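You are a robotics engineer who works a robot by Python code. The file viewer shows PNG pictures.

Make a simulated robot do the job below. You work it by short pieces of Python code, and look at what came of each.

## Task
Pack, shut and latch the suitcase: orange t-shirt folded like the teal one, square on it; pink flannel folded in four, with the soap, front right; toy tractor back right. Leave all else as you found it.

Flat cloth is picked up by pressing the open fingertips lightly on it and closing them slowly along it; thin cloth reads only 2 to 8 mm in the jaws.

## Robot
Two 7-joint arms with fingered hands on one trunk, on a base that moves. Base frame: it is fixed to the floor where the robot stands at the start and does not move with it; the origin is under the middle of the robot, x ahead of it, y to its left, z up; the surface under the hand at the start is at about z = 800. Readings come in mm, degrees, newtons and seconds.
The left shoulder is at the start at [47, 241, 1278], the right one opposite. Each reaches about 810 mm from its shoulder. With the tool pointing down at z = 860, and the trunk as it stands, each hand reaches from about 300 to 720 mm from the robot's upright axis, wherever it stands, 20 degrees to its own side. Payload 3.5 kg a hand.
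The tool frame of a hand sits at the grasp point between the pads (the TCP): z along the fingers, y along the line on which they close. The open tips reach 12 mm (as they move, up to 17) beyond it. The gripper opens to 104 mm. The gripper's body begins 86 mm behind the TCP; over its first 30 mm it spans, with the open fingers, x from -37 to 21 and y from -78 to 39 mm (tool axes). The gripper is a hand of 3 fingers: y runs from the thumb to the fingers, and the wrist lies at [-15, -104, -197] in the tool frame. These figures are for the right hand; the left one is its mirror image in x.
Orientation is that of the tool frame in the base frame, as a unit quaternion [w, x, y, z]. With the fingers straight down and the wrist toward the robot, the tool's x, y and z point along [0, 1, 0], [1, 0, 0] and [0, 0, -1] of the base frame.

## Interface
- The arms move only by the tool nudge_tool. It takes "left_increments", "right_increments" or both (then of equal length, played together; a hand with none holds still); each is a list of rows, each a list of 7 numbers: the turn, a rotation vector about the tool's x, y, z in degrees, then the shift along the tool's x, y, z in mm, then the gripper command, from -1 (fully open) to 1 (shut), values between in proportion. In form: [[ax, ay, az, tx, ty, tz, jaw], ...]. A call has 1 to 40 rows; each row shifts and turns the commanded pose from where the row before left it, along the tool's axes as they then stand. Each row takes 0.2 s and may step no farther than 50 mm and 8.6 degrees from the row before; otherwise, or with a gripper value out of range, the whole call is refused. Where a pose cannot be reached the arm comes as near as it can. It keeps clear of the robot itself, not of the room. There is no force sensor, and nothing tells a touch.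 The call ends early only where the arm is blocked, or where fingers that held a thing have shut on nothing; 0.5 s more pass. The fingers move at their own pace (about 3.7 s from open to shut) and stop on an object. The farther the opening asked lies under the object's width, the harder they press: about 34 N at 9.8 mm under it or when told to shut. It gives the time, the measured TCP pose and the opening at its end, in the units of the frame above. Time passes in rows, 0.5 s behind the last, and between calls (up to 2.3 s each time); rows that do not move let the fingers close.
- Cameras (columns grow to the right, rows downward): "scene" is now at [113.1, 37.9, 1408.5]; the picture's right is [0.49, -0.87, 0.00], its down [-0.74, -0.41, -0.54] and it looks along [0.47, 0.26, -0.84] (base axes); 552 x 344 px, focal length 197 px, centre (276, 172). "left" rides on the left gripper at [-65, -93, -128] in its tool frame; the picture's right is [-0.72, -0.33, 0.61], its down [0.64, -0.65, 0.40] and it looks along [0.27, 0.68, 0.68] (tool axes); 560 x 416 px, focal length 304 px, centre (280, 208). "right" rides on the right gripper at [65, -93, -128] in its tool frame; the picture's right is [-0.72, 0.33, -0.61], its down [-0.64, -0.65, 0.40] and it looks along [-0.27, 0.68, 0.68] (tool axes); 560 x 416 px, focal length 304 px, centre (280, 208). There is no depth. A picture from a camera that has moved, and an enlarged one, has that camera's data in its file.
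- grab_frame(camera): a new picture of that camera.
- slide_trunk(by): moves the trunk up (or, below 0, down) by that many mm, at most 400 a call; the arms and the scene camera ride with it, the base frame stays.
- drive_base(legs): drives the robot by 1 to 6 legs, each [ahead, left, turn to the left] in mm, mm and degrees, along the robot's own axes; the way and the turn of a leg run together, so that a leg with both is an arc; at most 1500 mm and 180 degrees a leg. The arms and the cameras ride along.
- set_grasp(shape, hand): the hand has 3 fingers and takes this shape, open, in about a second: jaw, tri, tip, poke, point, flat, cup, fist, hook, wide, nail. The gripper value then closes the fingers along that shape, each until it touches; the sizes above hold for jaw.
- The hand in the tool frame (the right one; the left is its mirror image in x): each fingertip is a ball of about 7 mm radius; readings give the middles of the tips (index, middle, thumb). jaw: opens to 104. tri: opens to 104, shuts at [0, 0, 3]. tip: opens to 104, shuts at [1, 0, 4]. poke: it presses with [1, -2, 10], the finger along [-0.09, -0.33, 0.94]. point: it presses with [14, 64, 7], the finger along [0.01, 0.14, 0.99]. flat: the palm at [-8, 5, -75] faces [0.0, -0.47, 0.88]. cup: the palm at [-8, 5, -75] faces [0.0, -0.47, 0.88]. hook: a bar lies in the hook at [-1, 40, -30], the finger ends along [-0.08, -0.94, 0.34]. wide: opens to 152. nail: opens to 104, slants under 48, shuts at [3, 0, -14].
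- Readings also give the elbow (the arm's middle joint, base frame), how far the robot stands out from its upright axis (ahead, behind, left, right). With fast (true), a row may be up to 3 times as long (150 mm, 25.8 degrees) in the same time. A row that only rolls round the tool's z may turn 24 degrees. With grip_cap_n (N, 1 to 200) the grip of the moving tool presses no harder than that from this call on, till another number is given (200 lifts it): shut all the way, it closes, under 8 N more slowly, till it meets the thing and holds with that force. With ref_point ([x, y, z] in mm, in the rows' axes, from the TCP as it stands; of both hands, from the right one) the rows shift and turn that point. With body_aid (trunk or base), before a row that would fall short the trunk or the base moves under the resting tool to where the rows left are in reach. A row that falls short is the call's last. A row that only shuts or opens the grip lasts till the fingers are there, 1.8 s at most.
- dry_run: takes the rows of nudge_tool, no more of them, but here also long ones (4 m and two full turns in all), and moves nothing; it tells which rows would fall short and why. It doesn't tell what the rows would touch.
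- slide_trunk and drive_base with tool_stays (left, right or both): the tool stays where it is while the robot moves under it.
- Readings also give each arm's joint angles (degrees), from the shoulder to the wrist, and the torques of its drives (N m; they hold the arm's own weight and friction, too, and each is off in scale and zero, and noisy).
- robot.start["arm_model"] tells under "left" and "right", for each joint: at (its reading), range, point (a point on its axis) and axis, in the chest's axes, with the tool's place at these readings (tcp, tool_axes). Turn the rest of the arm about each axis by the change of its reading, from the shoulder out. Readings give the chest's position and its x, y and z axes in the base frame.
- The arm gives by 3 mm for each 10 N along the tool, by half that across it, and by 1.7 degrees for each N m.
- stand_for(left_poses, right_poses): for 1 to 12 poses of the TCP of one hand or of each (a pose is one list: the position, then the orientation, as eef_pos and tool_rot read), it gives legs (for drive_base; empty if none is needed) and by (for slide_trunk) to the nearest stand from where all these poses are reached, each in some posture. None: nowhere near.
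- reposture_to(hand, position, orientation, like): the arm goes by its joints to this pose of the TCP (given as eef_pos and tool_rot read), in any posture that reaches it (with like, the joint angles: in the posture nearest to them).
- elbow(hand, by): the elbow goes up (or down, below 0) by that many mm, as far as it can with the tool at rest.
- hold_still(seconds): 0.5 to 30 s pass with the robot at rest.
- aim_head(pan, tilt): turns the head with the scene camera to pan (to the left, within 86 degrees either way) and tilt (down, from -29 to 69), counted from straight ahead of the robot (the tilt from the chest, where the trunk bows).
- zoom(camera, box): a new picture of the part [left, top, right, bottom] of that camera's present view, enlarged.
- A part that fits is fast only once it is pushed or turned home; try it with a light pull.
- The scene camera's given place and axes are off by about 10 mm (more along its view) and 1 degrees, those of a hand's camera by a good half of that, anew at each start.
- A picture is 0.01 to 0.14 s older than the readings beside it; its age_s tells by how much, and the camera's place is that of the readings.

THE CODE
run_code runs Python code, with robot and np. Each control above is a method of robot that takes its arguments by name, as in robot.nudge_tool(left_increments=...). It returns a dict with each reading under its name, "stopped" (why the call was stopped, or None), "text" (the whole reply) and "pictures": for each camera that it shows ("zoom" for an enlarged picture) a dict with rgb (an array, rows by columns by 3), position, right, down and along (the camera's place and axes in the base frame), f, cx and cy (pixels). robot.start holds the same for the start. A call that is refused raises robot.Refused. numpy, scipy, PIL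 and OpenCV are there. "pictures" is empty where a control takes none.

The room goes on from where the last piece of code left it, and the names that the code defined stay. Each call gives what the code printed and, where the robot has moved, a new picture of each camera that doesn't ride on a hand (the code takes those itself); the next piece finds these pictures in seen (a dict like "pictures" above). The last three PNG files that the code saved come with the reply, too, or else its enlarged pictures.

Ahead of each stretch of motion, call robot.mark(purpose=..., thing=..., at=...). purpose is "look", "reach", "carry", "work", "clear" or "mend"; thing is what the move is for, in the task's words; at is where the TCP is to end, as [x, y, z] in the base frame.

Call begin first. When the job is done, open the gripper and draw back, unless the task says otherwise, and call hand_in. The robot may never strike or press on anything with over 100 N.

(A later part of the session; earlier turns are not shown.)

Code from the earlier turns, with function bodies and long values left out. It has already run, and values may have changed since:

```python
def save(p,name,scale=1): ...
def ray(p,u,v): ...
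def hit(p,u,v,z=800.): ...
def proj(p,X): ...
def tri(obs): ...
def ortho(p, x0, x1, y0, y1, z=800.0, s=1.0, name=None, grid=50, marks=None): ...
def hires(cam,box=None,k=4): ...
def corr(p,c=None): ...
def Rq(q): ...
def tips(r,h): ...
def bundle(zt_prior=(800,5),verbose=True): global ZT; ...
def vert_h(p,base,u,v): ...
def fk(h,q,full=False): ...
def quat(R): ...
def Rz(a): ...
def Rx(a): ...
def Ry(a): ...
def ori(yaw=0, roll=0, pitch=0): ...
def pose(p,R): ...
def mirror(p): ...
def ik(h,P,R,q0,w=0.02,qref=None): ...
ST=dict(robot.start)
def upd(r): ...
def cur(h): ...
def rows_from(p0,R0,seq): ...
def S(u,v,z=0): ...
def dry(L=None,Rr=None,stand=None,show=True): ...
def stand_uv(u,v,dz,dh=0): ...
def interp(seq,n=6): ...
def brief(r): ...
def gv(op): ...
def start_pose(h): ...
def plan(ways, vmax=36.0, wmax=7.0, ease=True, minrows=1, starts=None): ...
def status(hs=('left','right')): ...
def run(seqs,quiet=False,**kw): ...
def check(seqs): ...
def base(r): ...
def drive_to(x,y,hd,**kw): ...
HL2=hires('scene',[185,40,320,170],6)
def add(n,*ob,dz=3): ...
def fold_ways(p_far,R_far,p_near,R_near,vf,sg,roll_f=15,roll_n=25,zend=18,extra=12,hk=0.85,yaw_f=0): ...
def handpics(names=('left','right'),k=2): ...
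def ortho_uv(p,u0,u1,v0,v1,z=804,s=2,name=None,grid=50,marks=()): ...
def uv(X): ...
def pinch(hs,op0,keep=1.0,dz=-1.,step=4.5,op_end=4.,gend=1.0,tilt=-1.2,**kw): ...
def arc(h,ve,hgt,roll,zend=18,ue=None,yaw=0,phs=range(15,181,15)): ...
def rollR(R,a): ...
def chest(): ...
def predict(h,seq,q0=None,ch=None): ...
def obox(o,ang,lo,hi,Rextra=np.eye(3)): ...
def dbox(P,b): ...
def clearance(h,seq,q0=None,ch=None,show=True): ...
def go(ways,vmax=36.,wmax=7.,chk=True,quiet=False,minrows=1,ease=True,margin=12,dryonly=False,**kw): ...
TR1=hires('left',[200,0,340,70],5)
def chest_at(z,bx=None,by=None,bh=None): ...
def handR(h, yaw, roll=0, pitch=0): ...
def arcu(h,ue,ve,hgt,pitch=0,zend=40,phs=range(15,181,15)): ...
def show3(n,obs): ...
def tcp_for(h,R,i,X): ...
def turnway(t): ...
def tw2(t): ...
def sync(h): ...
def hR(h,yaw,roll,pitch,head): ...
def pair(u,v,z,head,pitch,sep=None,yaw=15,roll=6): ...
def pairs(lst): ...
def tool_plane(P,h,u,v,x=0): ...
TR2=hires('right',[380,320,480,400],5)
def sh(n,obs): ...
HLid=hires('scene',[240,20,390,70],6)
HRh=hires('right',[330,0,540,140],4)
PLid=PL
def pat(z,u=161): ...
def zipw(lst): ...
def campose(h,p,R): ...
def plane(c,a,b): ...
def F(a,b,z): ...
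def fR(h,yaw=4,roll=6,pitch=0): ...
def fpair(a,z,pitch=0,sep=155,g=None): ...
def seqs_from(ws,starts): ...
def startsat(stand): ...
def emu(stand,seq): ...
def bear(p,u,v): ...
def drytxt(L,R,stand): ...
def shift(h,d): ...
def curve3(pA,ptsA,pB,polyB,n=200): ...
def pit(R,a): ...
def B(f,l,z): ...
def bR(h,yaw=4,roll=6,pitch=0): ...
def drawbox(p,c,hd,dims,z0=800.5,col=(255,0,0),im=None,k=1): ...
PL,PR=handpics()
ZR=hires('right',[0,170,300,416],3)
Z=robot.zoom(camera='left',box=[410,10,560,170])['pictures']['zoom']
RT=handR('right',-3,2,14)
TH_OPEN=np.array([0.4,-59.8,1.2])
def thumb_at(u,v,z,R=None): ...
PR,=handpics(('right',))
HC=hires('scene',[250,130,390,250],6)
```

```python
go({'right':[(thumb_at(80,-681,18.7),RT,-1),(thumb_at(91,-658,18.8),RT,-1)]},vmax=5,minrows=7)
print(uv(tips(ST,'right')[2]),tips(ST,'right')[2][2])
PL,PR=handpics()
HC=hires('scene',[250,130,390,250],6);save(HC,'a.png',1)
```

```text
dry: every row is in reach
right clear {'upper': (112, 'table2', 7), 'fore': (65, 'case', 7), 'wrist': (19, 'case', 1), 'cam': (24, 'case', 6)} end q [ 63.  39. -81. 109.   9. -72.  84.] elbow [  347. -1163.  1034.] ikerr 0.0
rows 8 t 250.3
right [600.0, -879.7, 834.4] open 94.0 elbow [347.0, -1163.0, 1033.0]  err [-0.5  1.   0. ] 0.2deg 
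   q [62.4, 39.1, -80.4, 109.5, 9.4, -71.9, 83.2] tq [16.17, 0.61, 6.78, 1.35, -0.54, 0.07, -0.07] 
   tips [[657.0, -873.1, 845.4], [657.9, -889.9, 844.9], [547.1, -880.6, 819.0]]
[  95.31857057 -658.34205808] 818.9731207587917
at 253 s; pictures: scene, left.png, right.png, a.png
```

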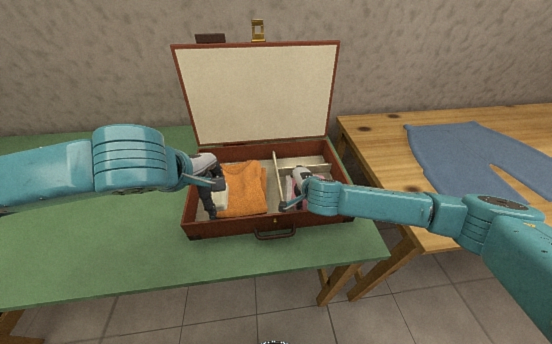

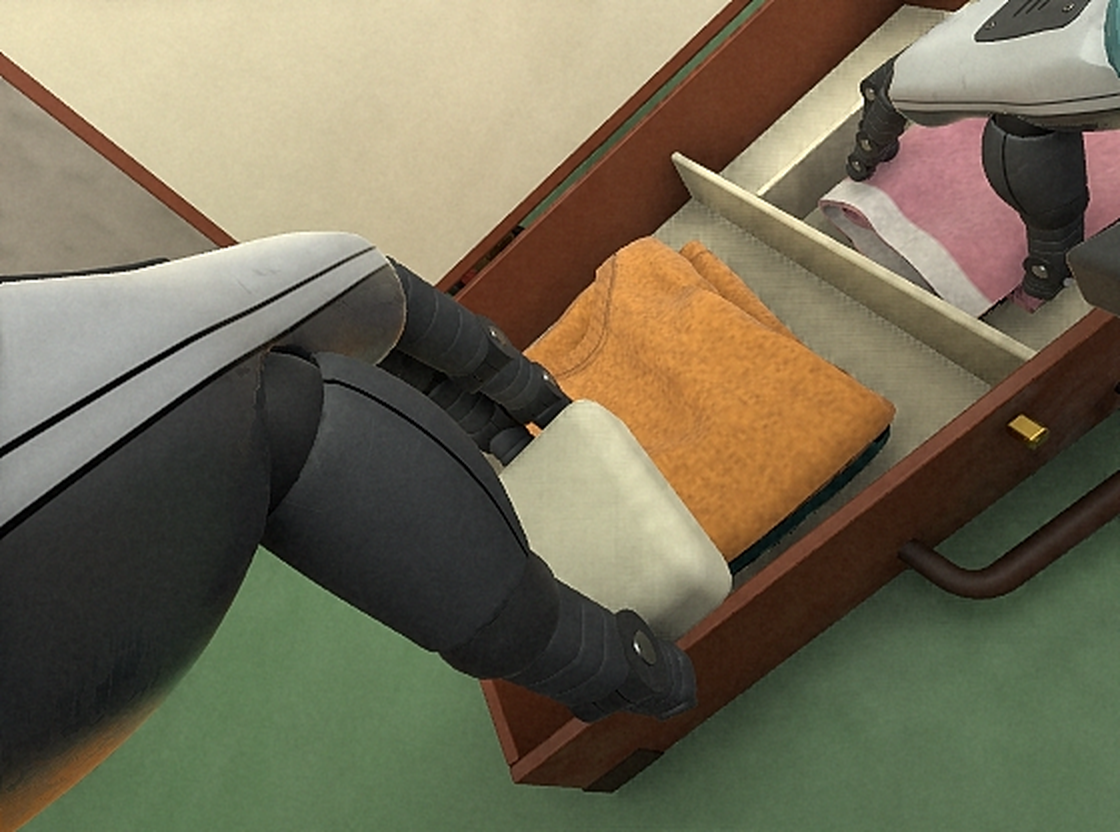

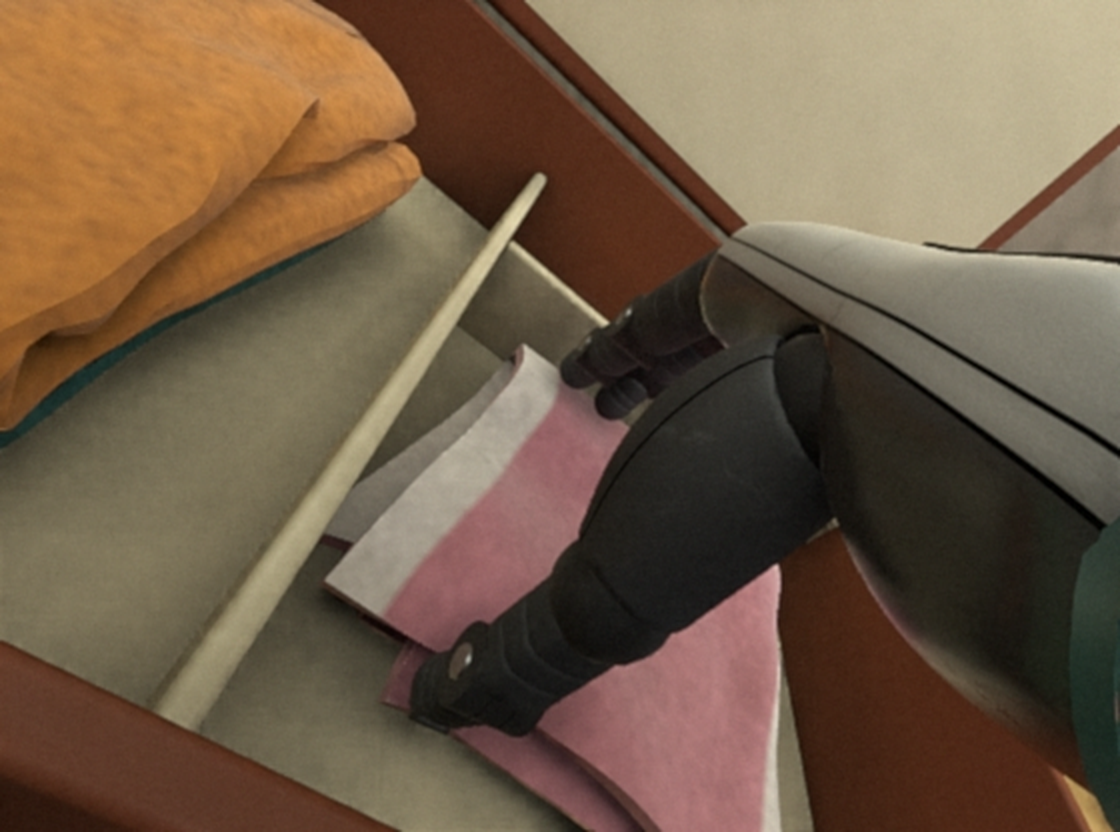

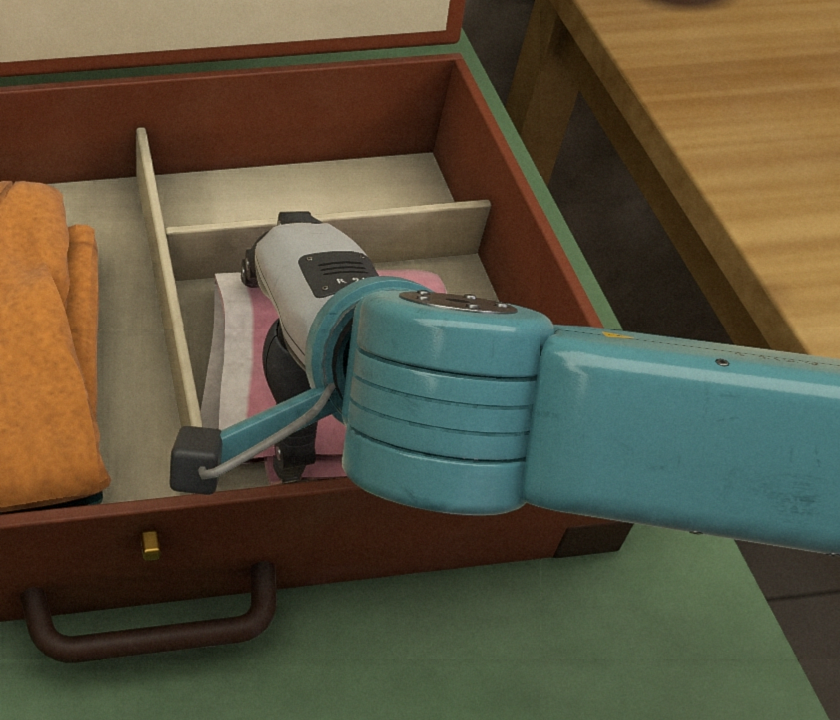

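```python
for n,q,z in(('L1',(327,582),817),('L4 end at divider',(323,535),813),('L2',(385,698),812)): print(n,uv(hit(corr(PR),q[0]/2,q[1]/2,z)).round(1))
sh('fold-left',[(PR,523/2,345/2),(PL,821/2,201/2),(HC,215,274)])
ZR=hires('right',[110,160,410,416],3);save(ZR,'a.png',1)
ortho_uv(corr(ZR),50,260,-820,-600,817,3.5,'b.png',20);ortho_uv(corr(HC),50,260,-820,-600,817,3.5,'c.png',20)
```

```text
L1 [ 105.4 -622.8]
L4 end at divider [ 118.3 -617. ]
L2 [  91.7 -647.1]
fold-left [ 674.3 -854.6  830. ] uv [ 223.8 -639.7] [[-0.3, -0.1], [-0.6, -0.7], [0.5, 1.9]]
at 255 s; pictures: a.png, b.png, c.png
```

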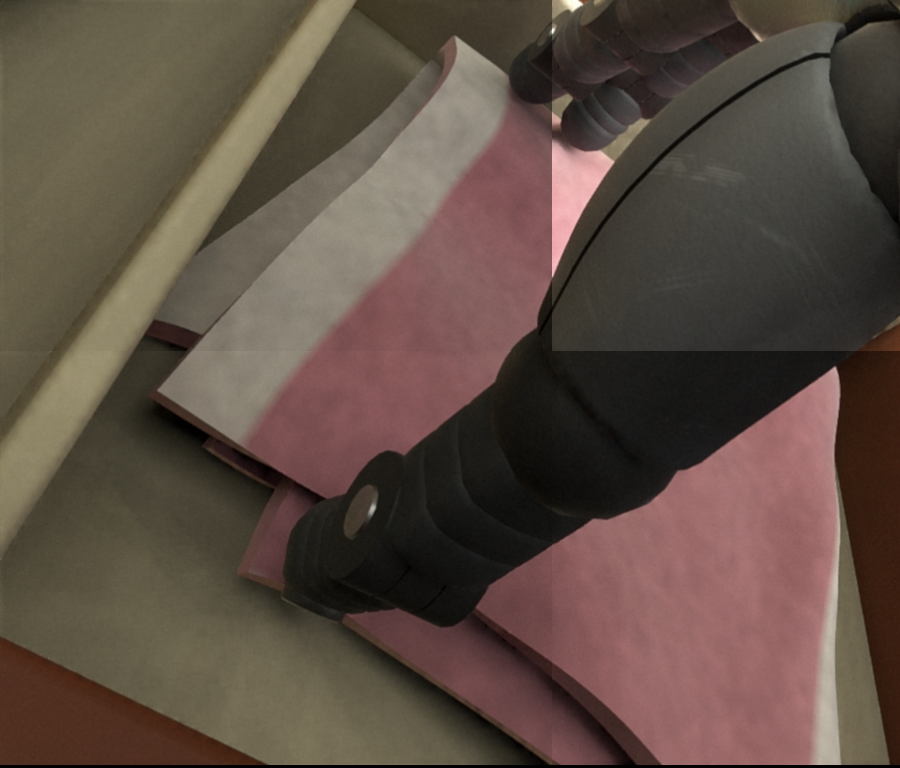

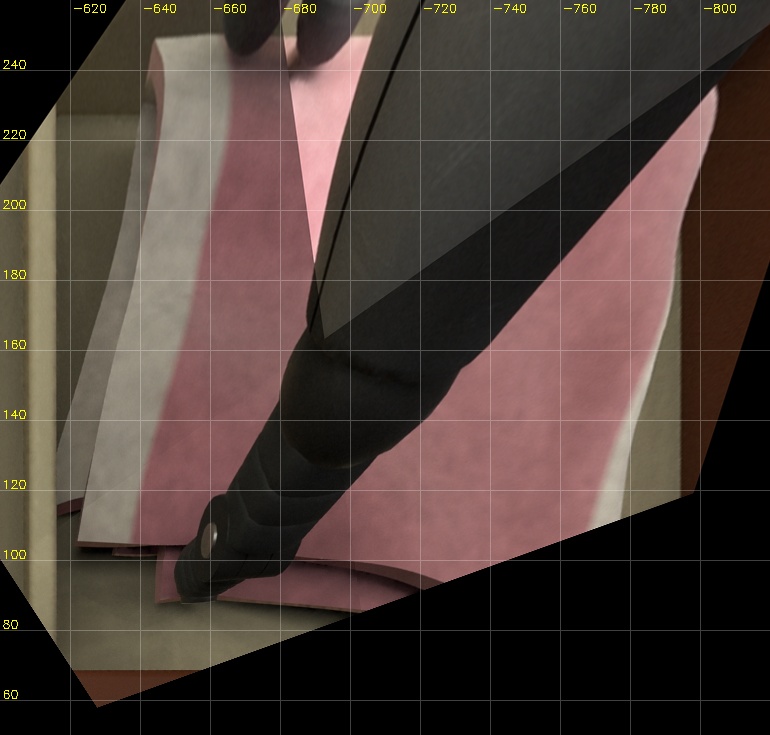

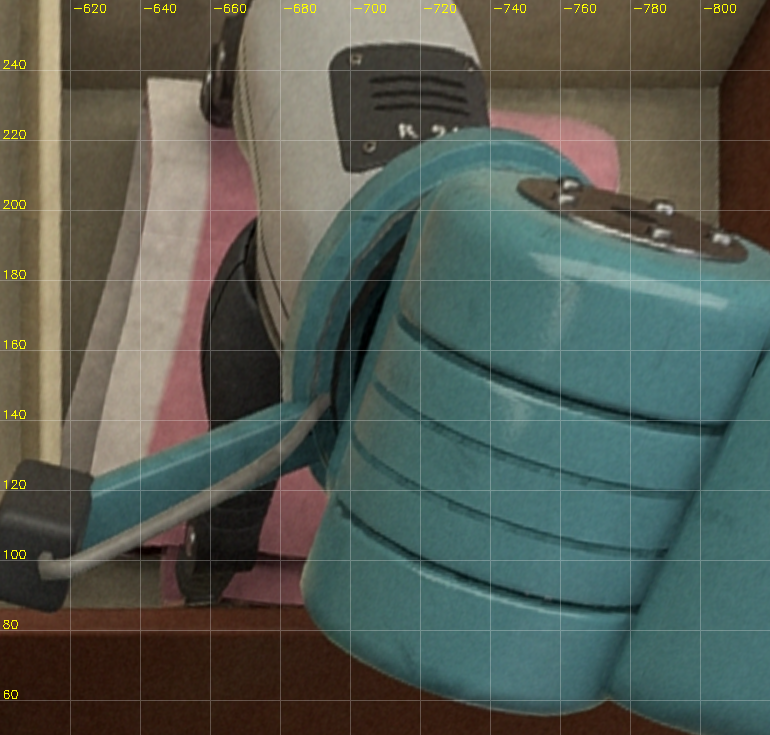

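```python
robot.mark(purpose='clear',thing='pink flannel',at=list(map(float,S(85,-900,175))))
s1=[(thumb_at(91,v,z),RT,-1) for v,z in((-655.5,18.9),(-653,19.0),(-653,19.5),(-653,25),(-654,38),(-657,58))]
run({'right':s1},quiet=True)
robot.mark(purpose='carry',thing='soap',at=list(map(float,S(156,-700,38))))
sync('left')
pl,Rl=start_pose('left')
RSO=handR('left',8,0,1)
wr=[(thumb_at(80,-690,115),handR('right',-1,3,11),-1),(S(110,-800,165),handR('right',3,5,6),-1),(S(85,-900,175),handR('right',6,6,3),-1),(S(80,-912,175),handR('right',6,6,3),-1)]
wl=[(S(60,-470,180),Rl,None),(S(105,-570,160),handR('left',7,3,0),None),(S(150,-680,115),RSO,None),(S(156,-700,82),RSO,None)]
ways={'left':wl,'right':wr}
sq=plan(ways,vmax=28);print([round(float(np.linalg.norm(a[0]-b[0]))) for a,b in zip(sq['left'],sq['right'])])
go(ways,vmax=28,grip_cap_n=14)
PL,PR=handpics();print(ST['left_fingertips'])
HC=hires('scene',[250,130,390,250],6);save(HC,'a.png',1)
```

```text
[258, 250, 243, 239, 236, 233, 231, 230, 230, 232, 234, 236, 238, 241, 244]
dry: every row is in reach
left clear {'upper': (185, 'case', 14), 'fore': (136, 'case', 14), 'wrist': (83, 'case', 14), 'cam': (93, 'case', 14)} end q [ 84. -21. -90.  49.  40. -69.  71.] elbow [ 368. -645. 1108.] ikerr 4.2
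right clear {'upper': (134, 'table2', 0), 'fore': (114, 'case', 0), 'wrist': (70, 'case', 0), 'cam': (75, 'case', 0)} end q [ 74.  88. -68. 116.  76. -50.  28.] elbow [  186. -1306.  1173.] ikerr 0.0
rows 15 t 261.1
left [609.7, -918.1, 882.0] open 79.5 elbow [363.0, -654.0, 1107.0]  err [-0.3  0.6  0. ] 0.2deg 
   q [82.9, -22.8, -88.4, 46.2, 38.9, -69.1, 69.0] tq [12.4, -3.63, 4.04, 1.63, -0.57, 0.32, -0.05] 
   tips [[647.9, -925.4, 875.6], [644.4, -909.7, 877.6], [564.3, -913.4, 876.4]]
right [546.5, -1133.3, 974.4] open 98.5 elbow [186.0, -1306.0, 1173.0]  err [ 0.1  1.4 -0.6] 0.1deg 
   q [71.9, 88.3, -65.7, 116.0, 75.4, -49.6, 28.8] tq [9.86, 2.94, 7.9, -0.58, -0.19, 0.38, -0.03] 
   tips [[602.7, -1117.6, 974.9], [606.3, -1134.0, 973.4], [488.8, -1142.6, 969.0]]
[[-4.2, 38.5, 7.1], [11.1, 33.8, 5.1], [1.0, -45.7, 4.7]]
at 261 s; pictures: scene, left.png, right.png, a.png
```

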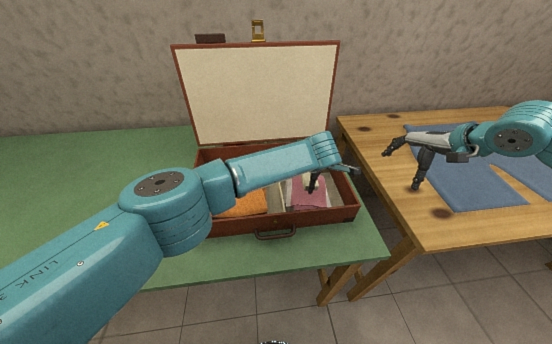

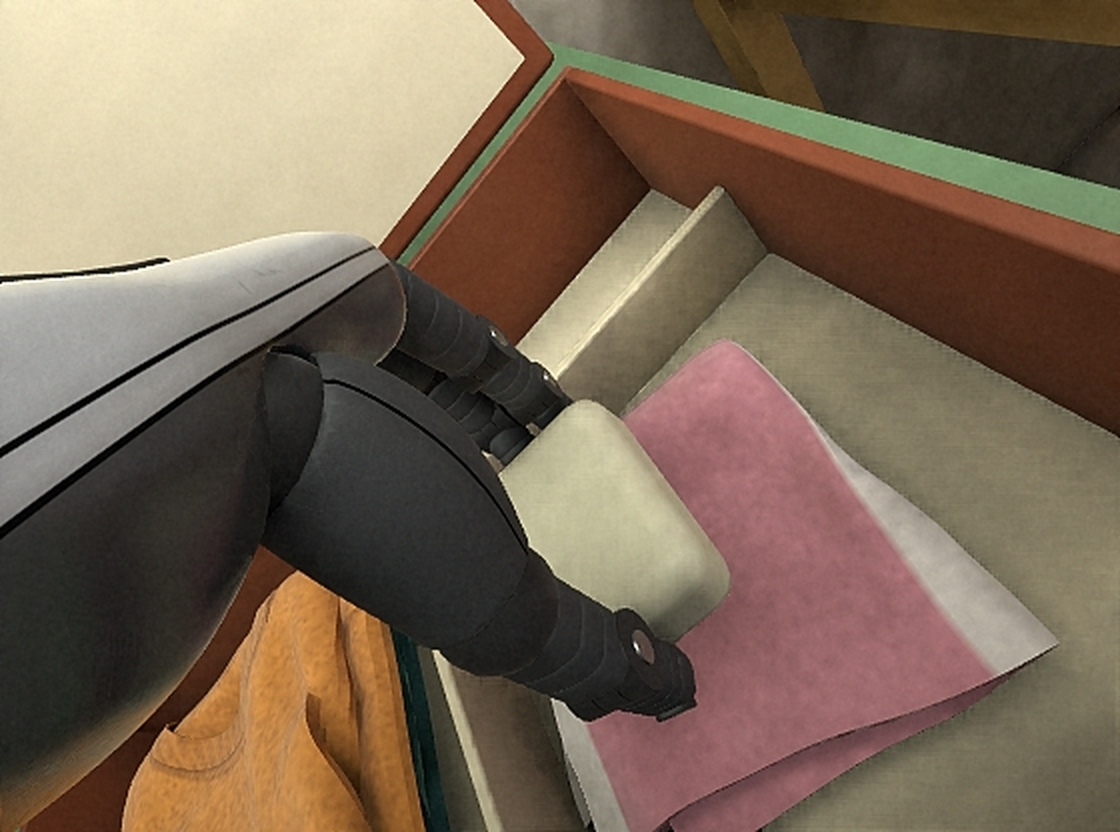

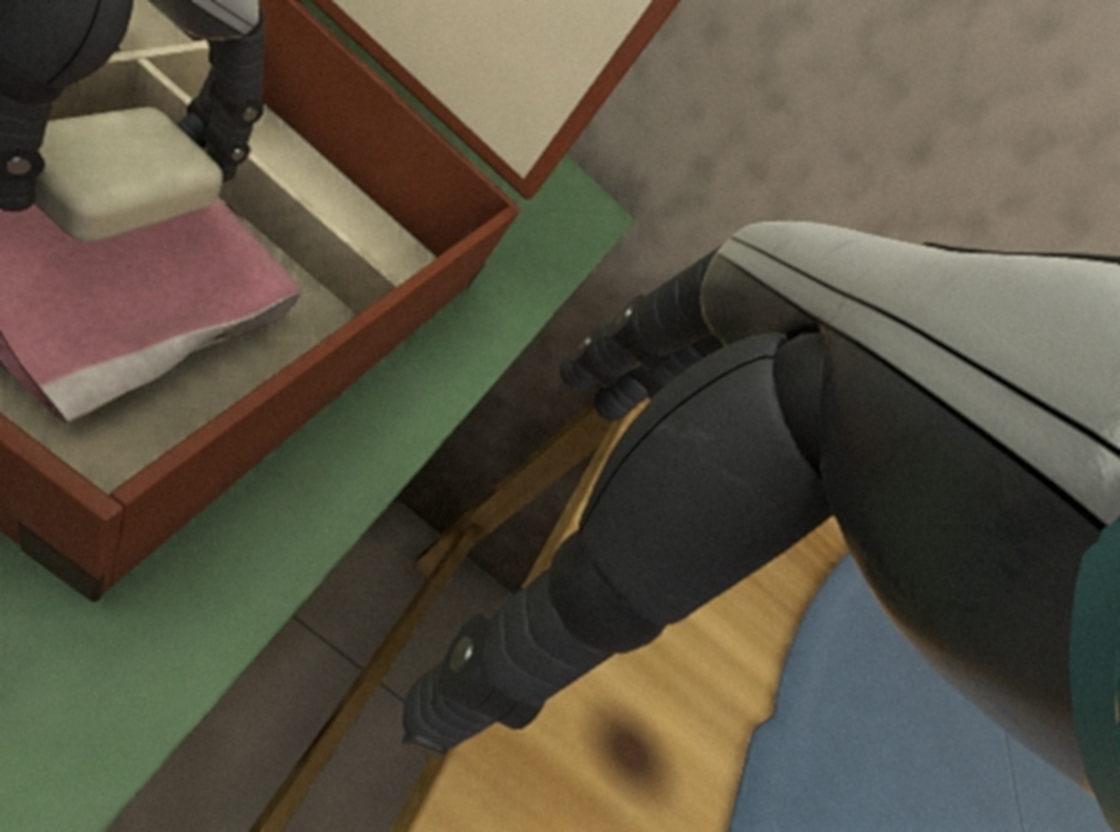

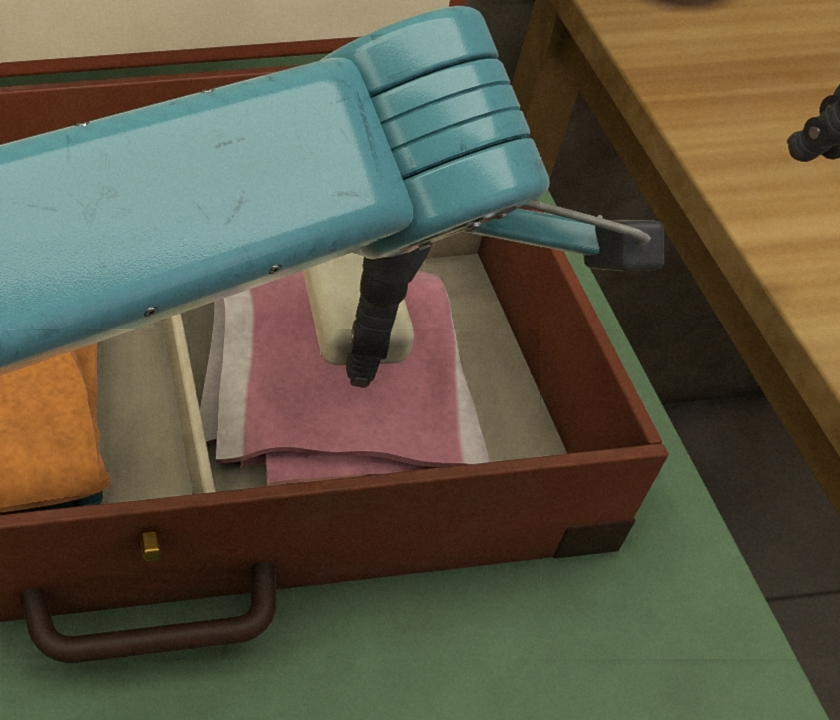

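```python
RSO=handR('left',10,2,2)
go({'left':[(S(156,-698,60),RSO,None),(S(156,-697,38),RSO,None)]},vmax=11,grip_cap_n=14)
PL,PR=handpics();print(ST['left_fingertips'])
```

```text
dry: every row is in reach
left clear {'upper': (165, 'case', 5), 'fore': (90, 'case', 5), 'wrist': (38, 'case', 5), 'cam': (50, 'case', 5)} end q [ 78. -21. -91.  46.  35. -62.  70.] elbow [ 359. -646. 1082.] ikerr 3.0
rows 6 t 262.6
left [609.7, -915.2, 839.5] open 77.8 elbow [359.0, -645.0, 1081.0]  err [-0.2  0.5  1.5] 0.2deg 
   q [77.7, -20.9, -90.5, 46.1, 34.9, -62.4, 70.0] tq [11.41, -2.78, 3.4, 1.87, -0.39, 0.19, -0.01] 
   tips [[647.6, -924.1, 834.0], [644.9, -907.4, 836.1], [565.1, -910.4, 834.2]]
[[-4.2, 38.5, 7.1], [12.0, 33.9, 4.4], [-0.4, -45.0, 3.6]]
at 263 s; pictures: scene, left.png, right.png
```

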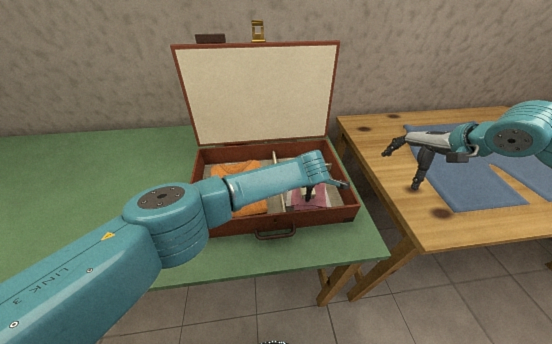

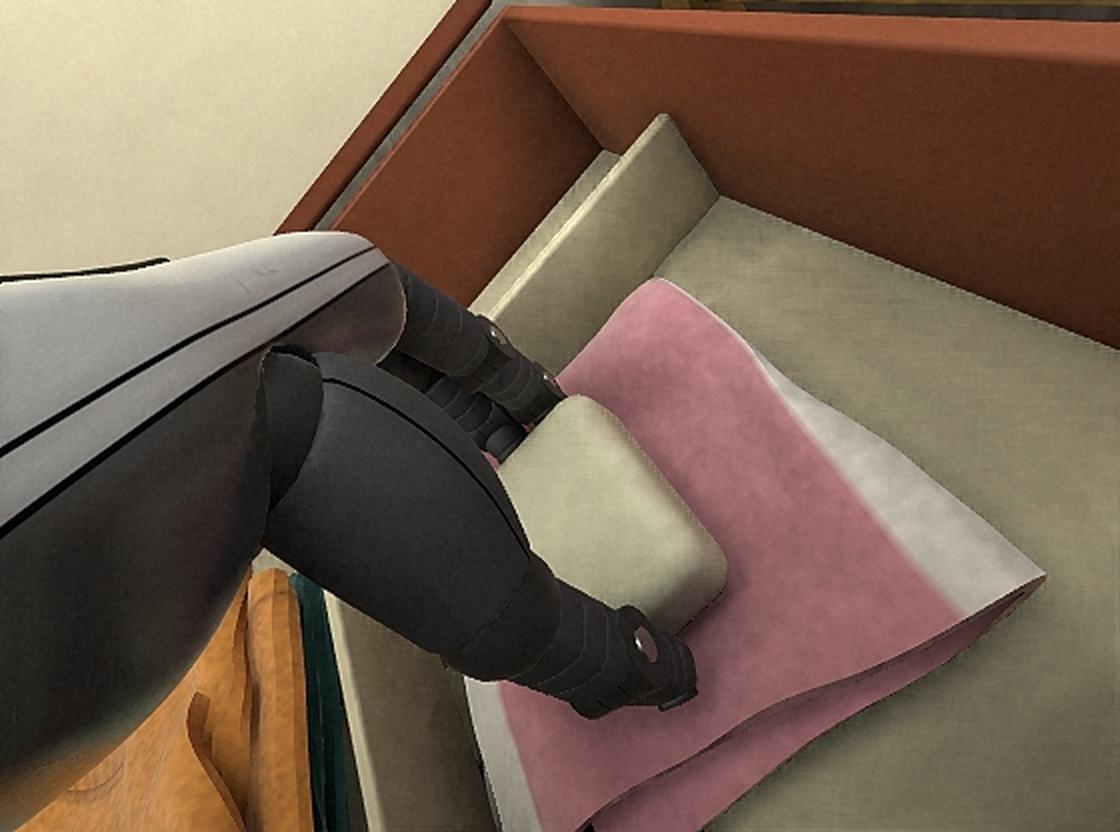

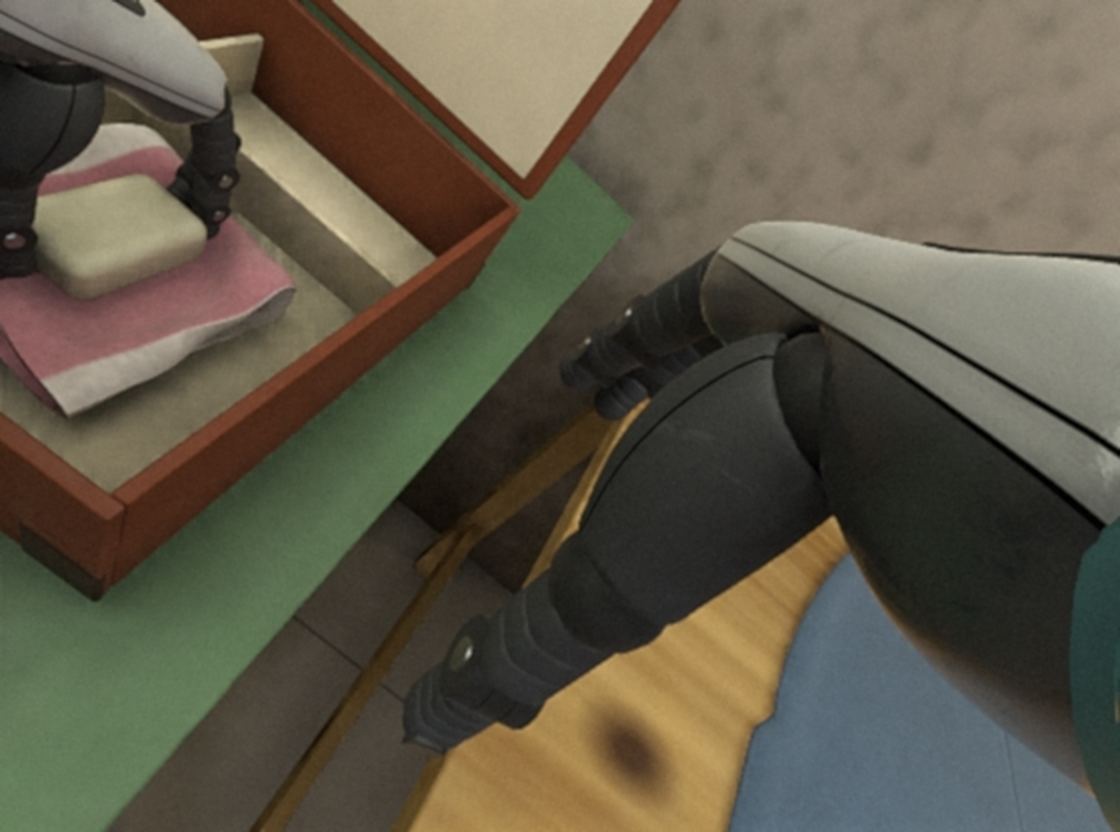

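```python
for k in('TR1','TR2','HL2','HLid','PLid','PRid','HRh'):
    v=globals()[k];print(k,v['rgb'].shape,np.round(v['position']),np.round(v['along'],2),v.get('cam'),round(v['f']))
save(TR1,'a.png',1);save(TR2,'b.png',1);save(HL2,'c.png',1)
```

```text
TR1 (350, 700, 3) [ 636. -233.  989.] [ 0.61 -0.4  -0.68] left 1518
TR2 (400, 500, 3) [ 497. -264. 1196.] [ 0.71  0.03 -0.71] right 1518
HL2 (780, 810, 3) [ 218. -309. 1426.] [ 0.53 -0.47 -0.71] scene 1180
HLid (300, 900, 3) [ 300. -702. 1327.] [ 0.7   0.14 -0.71] scene 1180
PLid (416, 560, 3) [ 515. -665. 1243.] [ 0.76  0.06 -0.64] left 304
PRid (416, 560, 3) [ 519. -739. 1241.] [ 0.77  0.04 -0.64] right 304
HRh (560, 840, 3) [ 519. -739. 1241.] [ 0.77  0.04 -0.64] right 1214
at 263 s; pictures: a.png, b.png, c.png
```

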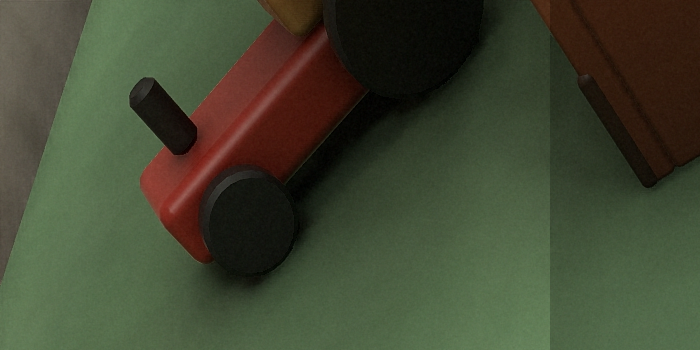

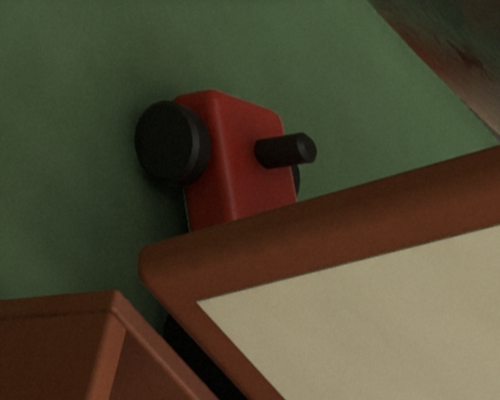

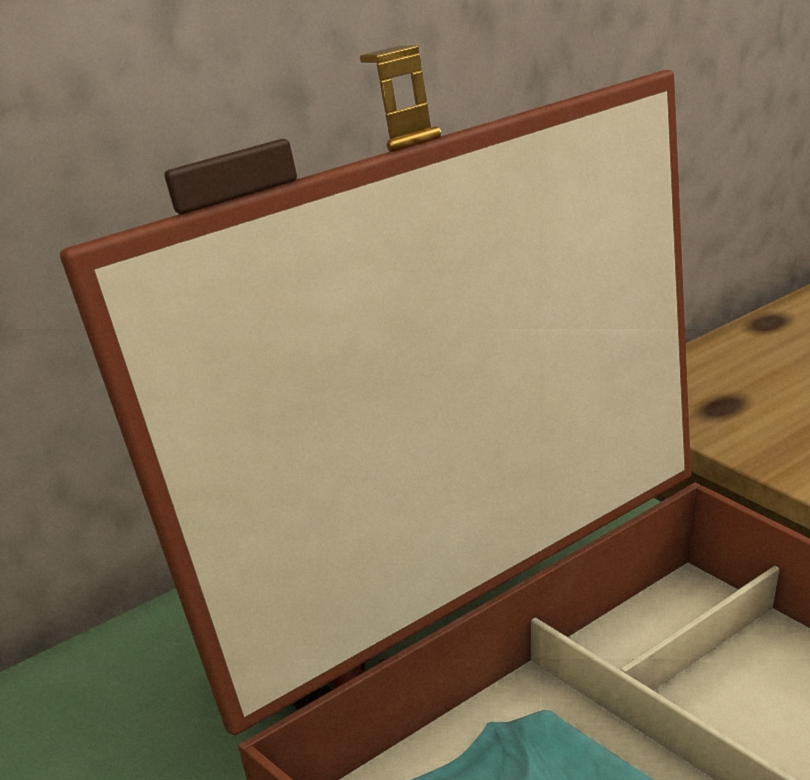

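```python
Tex=sh('exhaust top',[(TR1,142,88),(TR2,305,148)]);Teb=sh('exhaust base',[(TR1,185,145),(TR2,262,152)])
Tfw=sh('front wheel face',[(TR1,253,224),(TR2,163,142)])
Tn=sh('top near corner',[(TR1,167,220),(TR2,215,94)]);Tf=sh('top far corner',[(TR1,143,180),(TR2,280,118)])
for z in(825,830,835): print('rear wheel centre if z',z,uv(hit(corr(TR1),410,15,z)).round(1),'bottom',uv(hit(corr(TR1),425,95,803)).round(1))
zt=Tn[2]
print('near top edge',uv(hit(corr(TR1),320,45,zt)),'far',uv(hit(corr(TR1),270,22,zt)),'cab base',uv(hit(corr(TR1),298,37,zt)))
save(HLid,'a.png',1);save(HRh,'b.png',1);save(PLid,'c.png',2)
```

```text
exhaust top [ 914.6 -625.   854.8] uv [ 476.9 -424.3] [[-3.0, 0.3], [-1.1, 2.1]]
exhaust base [ 917.8 -626.6  835.8] uv [ 480.  -426.2] [[-3.3, 0.3], [-1.3, 2.3]]
front wheel face [ 901.1 -602.   817.8] uv [ 464.8 -400.6] [[-2.4, 0.2], [-1.0, 1.6]]
top near corner [ 924.  -605.   831.1] uv [ 487.5 -404.9] [[-3.7, 0.4], [-1.4, 2.6]]
top far corner [ 942.1 -633.9  832.3] uv [ 503.9 -434.9] [[-3.6, 0.4], [-1.3, 2.6]]
rear wheel centre if z 825 [ 405.4 -428.6] bottom [ 418.1 -435.6]
rear wheel centre if z 830 [ 399.9 -415.9] bottom [ 418.1 -435.6]
rear wheel centre if z 835 [ 394.4 -403.2] bottom [ 418.1 -435.6]
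near top edge [ 432.45774844 -433.62249514] far [ 457.81660879 -469.52866039] cab base [ 442.96357917 -447.60060954]
at 263 s; pictures: a.png, b.png, c.png
```

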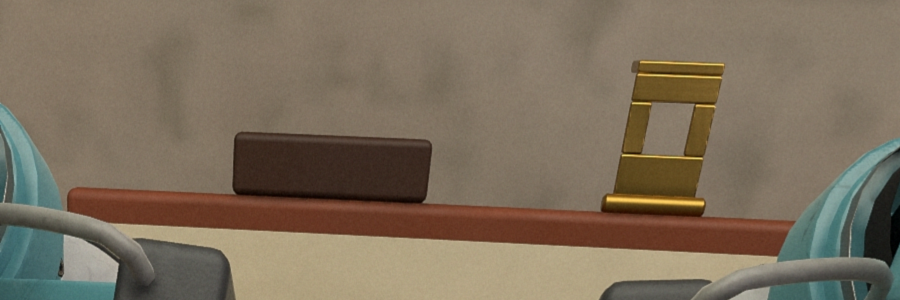

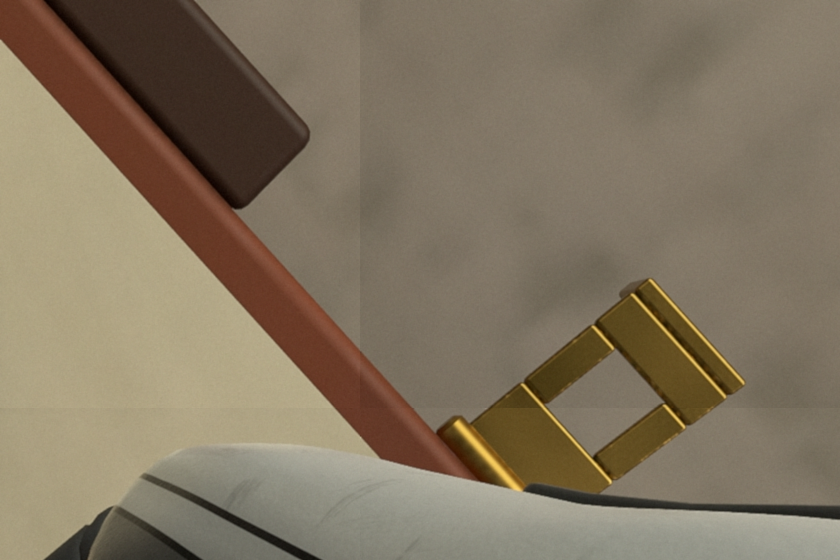

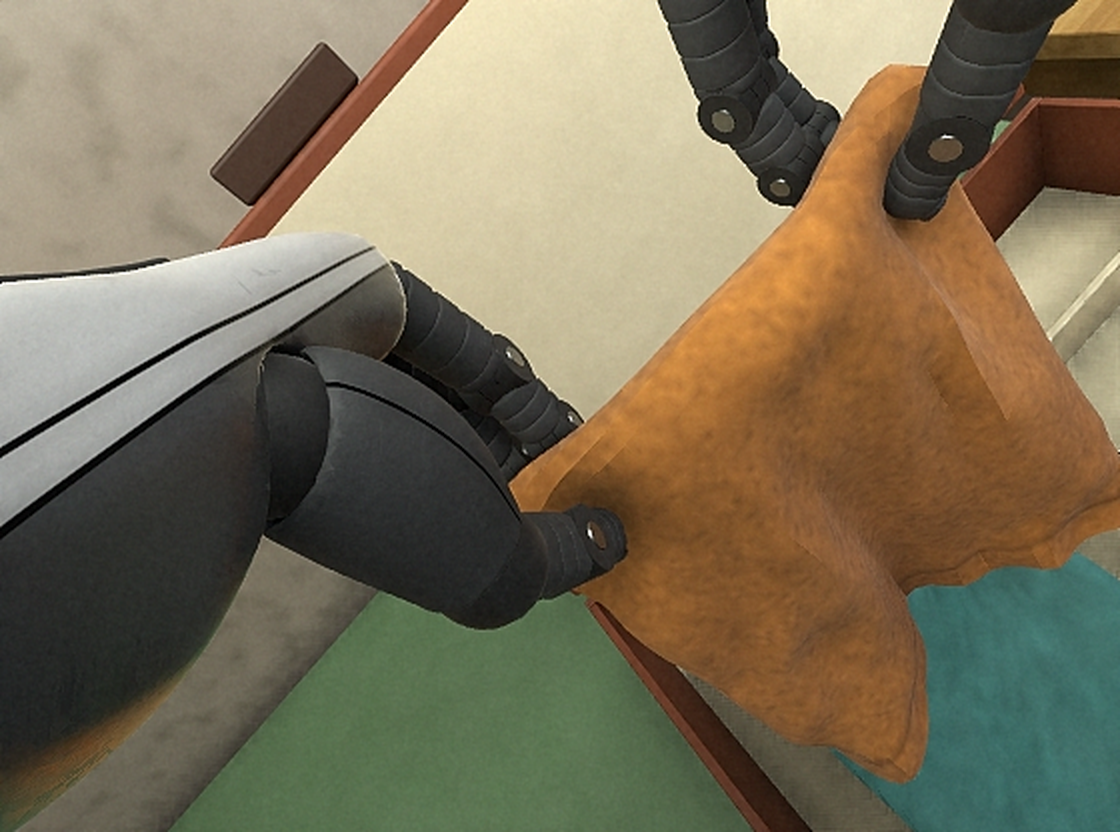

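```python
HL3=hires('scene',[160,10,350,160],6);save(HL3,'a.png',1)
```

```text
at 263 s; pictures: a.png
```

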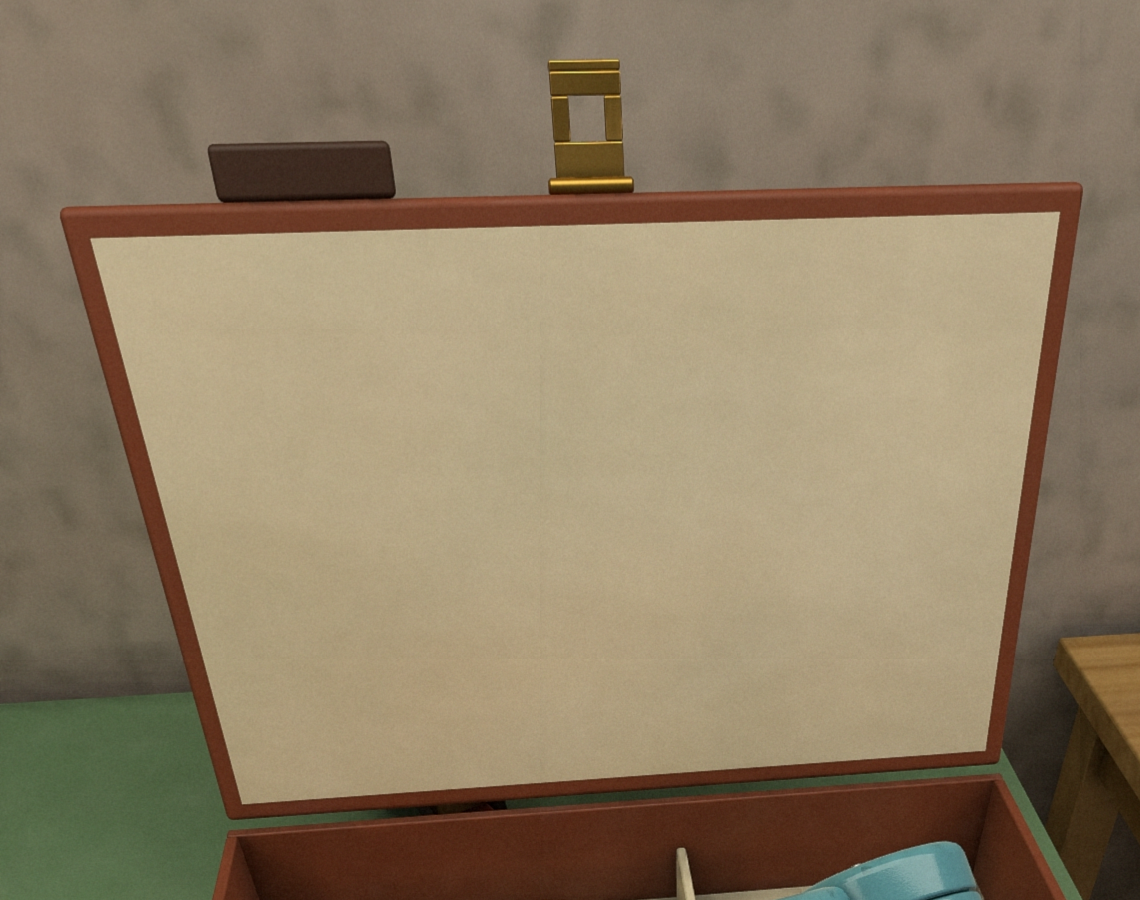

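```python
LTL=sh('lining TL',[(HL3,91,239),(HL2,95,269)]);LTR=sh('lining TR',[(HL3,1060,212),(HL2,668,92)])
LBL=sh('lining BL',[(HL3,242,804),(HL2,244,716)]);LBR=sh('lining BR',[(HL3,986,751),(HL2,685,471),(PR,524/2,178/2)])
sh('lid TL',[(HL3,63,210),(HL2,63,254),(HLid,69,191)]);sh('lid TR',[(HL3,1081,186),(HL2,673,73)])
sh('lid BL',[(HL3,229,817),(HL2,231,731)]);sh('lid BR',[(HL3,1000,761),(HL2,690,477),(PR,528/2,196/2)])
sh('case BL',[(HL3,229,832),(HL2,240,744)]);sh('case BR',[(HL3,1000,775),(HL2,697,484),(PR,517/2,207/2)])
TabL=sh('tab TL',[(HL3,209,147),(HL2,166,173),(HLid,235,135),(PLid,211/2,173/2)]);TabR=sh('tab TR',[(HL3,388,144),(HL2,289,141),(HLid,431,142),(HRh,309,134),(PLid,323/2,42/2)])
sh('tab BL',[(HL3,219,199),(HL2,176,211),(HLid,235,192),(PLid,249/2,205/2)]);sh('tab BR',[(HL3,395,195),(HL2,297,177),(HLid,425,201),(HRh,239,208),(PLid,358/2,80/2)])
sh('hasp tip L',[(HL3,549,62),(HL2,377,54),(HLid,638,62),(HRh,651,280)]);sh('hasp tip R',[(HL3,619,61),(HL2,418,47),(HLid,725,65),(HRh,744,383)])
sh('win TL',[(HL3,567,97),(HL2,391,79),(HLid,652,103),(HRh,613,349)]);sh('win BR',[(HL3,607,141),(HL2,414,105),(HLid,688,155),(HRh,595,455)])
sh('pin L',[(HL3,550,186),(HL2,390,146),(HLid,604,202),(HRh,449,425)]);sh('pin R',[(HL3,633,185),(HL2,440,132),(HLid,705,207)])
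sh('lip end L',[(HL2,362,59),(HLid,632,67),(HRh,621,292)])
print(np.linalg.norm(LTL-LBL),np.linalg.norm(LTR-LBR),np.linalg.norm(LTL-LTR))
```

```text
lining TL [ 832.5 -553.5 1183.3] uv [ 399.1 -348.2] [[-0.0, -0.7], [0.1, 0.6]]
lining TR [  857.4 -1007.9  1183.5] uv [ 397.8 -803.3] [[-0.2, 0.7], [0.0, -0.5]]
lining BL [ 783.2 -556.1  901.7] uv [ 349.7 -348. ] [[0.1, -0.6], [0.2, 0.5]]
lining BR [  809.5 -1012.    901. ] uv [ 349.8 -804.7] [[0.0, 0.5], [-0.2, -1.1], [-0.4, 0.3]]
lid TL [ 839.9 -541.8 1192.4] uv [ 407.2 -337. ] [[-1.1, 0.9], [-0.2, -0.8], [1.2, 0.1]]
lid TR [  862.9 -1017.7  1192.9] uv [ 402.8 -813.4] [[-0.3, 1.0], [0.1, -0.7]]
lid BL [ 785.1 -545.5  891.9] uv [ 352.3 -337.6] [[0.2, -2.0], [0.6, 1.7]]
lid BR [  810.4 -1021.4   892.3] uv [ 350.1 -814.1] [[-2.3, 0.6], [0.6, -2.2], [-0.4, 0.9]]
case BL [ 776.3 -545.8  886.7] uv [ 343.5 -337.4] [[0.1, -1.0], [0.3, 0.8]]
case BR [  801.9 -1021.4   887.2] uv [ 341.7 -813.6] [[-0.5, 1.1], [0.1, -0.3], [0.3, -0.2]]
tab TL [ 849.1 -611.8 1214.1] uv [ 412.4 -407.4] [[1.8, 0.7], [0.4, 0.1], [3.3, 0.3], [-2.0, 1.5]]
tab TR [ 850.  -690.1 1214.4] uv [ 408.7 -485.6] [[0.1, 1.0], [0.6, 0.0], [1.0, 3.0], [5.5, -0.2], [-1.8, 0.8]]
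tab BL [ 846.5 -611.9 1194.9] uv [ 409.7 -407.3] [[2.7, 0.3], [0.7, 1.1], [1.3, -1.2], [-1.5, 1.2]]
tab BR [ 847.4 -690.3 1195.1] uv [ 406.1 -485.7] [[0.5, 1.6], [0.4, 1.7], [0.6, 0.8], [5.3, -1.8], [-1.3, 0.1]]
hasp tip L [ 864.6 -764.2 1242.1] uv [ 419.  -560.5] [[-0.1, -0.1], [-0.6, 2.3], [1.8, 0.2], [4.7, -4.3]]
hasp tip R [ 865.9 -795.4 1241.8] uv [ 418.6 -591.7] [[-0.2, 0.9], [-0.4, 0.1], [-1.0, 1.4], [5.7, -0.9]]
win TL [ 862.5 -771.5 1229.2] uv [ 416.5 -567.7] [[0.4, 1.2], [-0.4, 0.5], [-1.2, 1.5], [6.6, -2.6]]
win BR [ 864.5 -789.1 1212.5] uv [ 417.5 -585.3] [[0.8, 0.4], [0.1, -0.6], [-3.4, 1.0], [3.2, 1.6]]
pin L [ 854.1 -761.2 1196.8] uv [ 408.7 -556.8] [[-0.0, 1.2], [-0.3, 0.2], [-0.1, 1.5], [4.6, -2.9]]
pin R [ 854.3 -800.1 1197.4] uv [ 406.7 -595.7] [[0.3, -0.3], [0.0, -0.3], [-0.7, 0.9]]
lip end L [ 879.3 -763.2 1237.2] uv [ 433.8 -560.3] [[-0.8, 1.8], [0.0, 2.6], [8.3, -4.6]]
285.963010492961 286.5762133764663 455.0637794441604
at 263 s; pictures: none, as the robot has not moved
```

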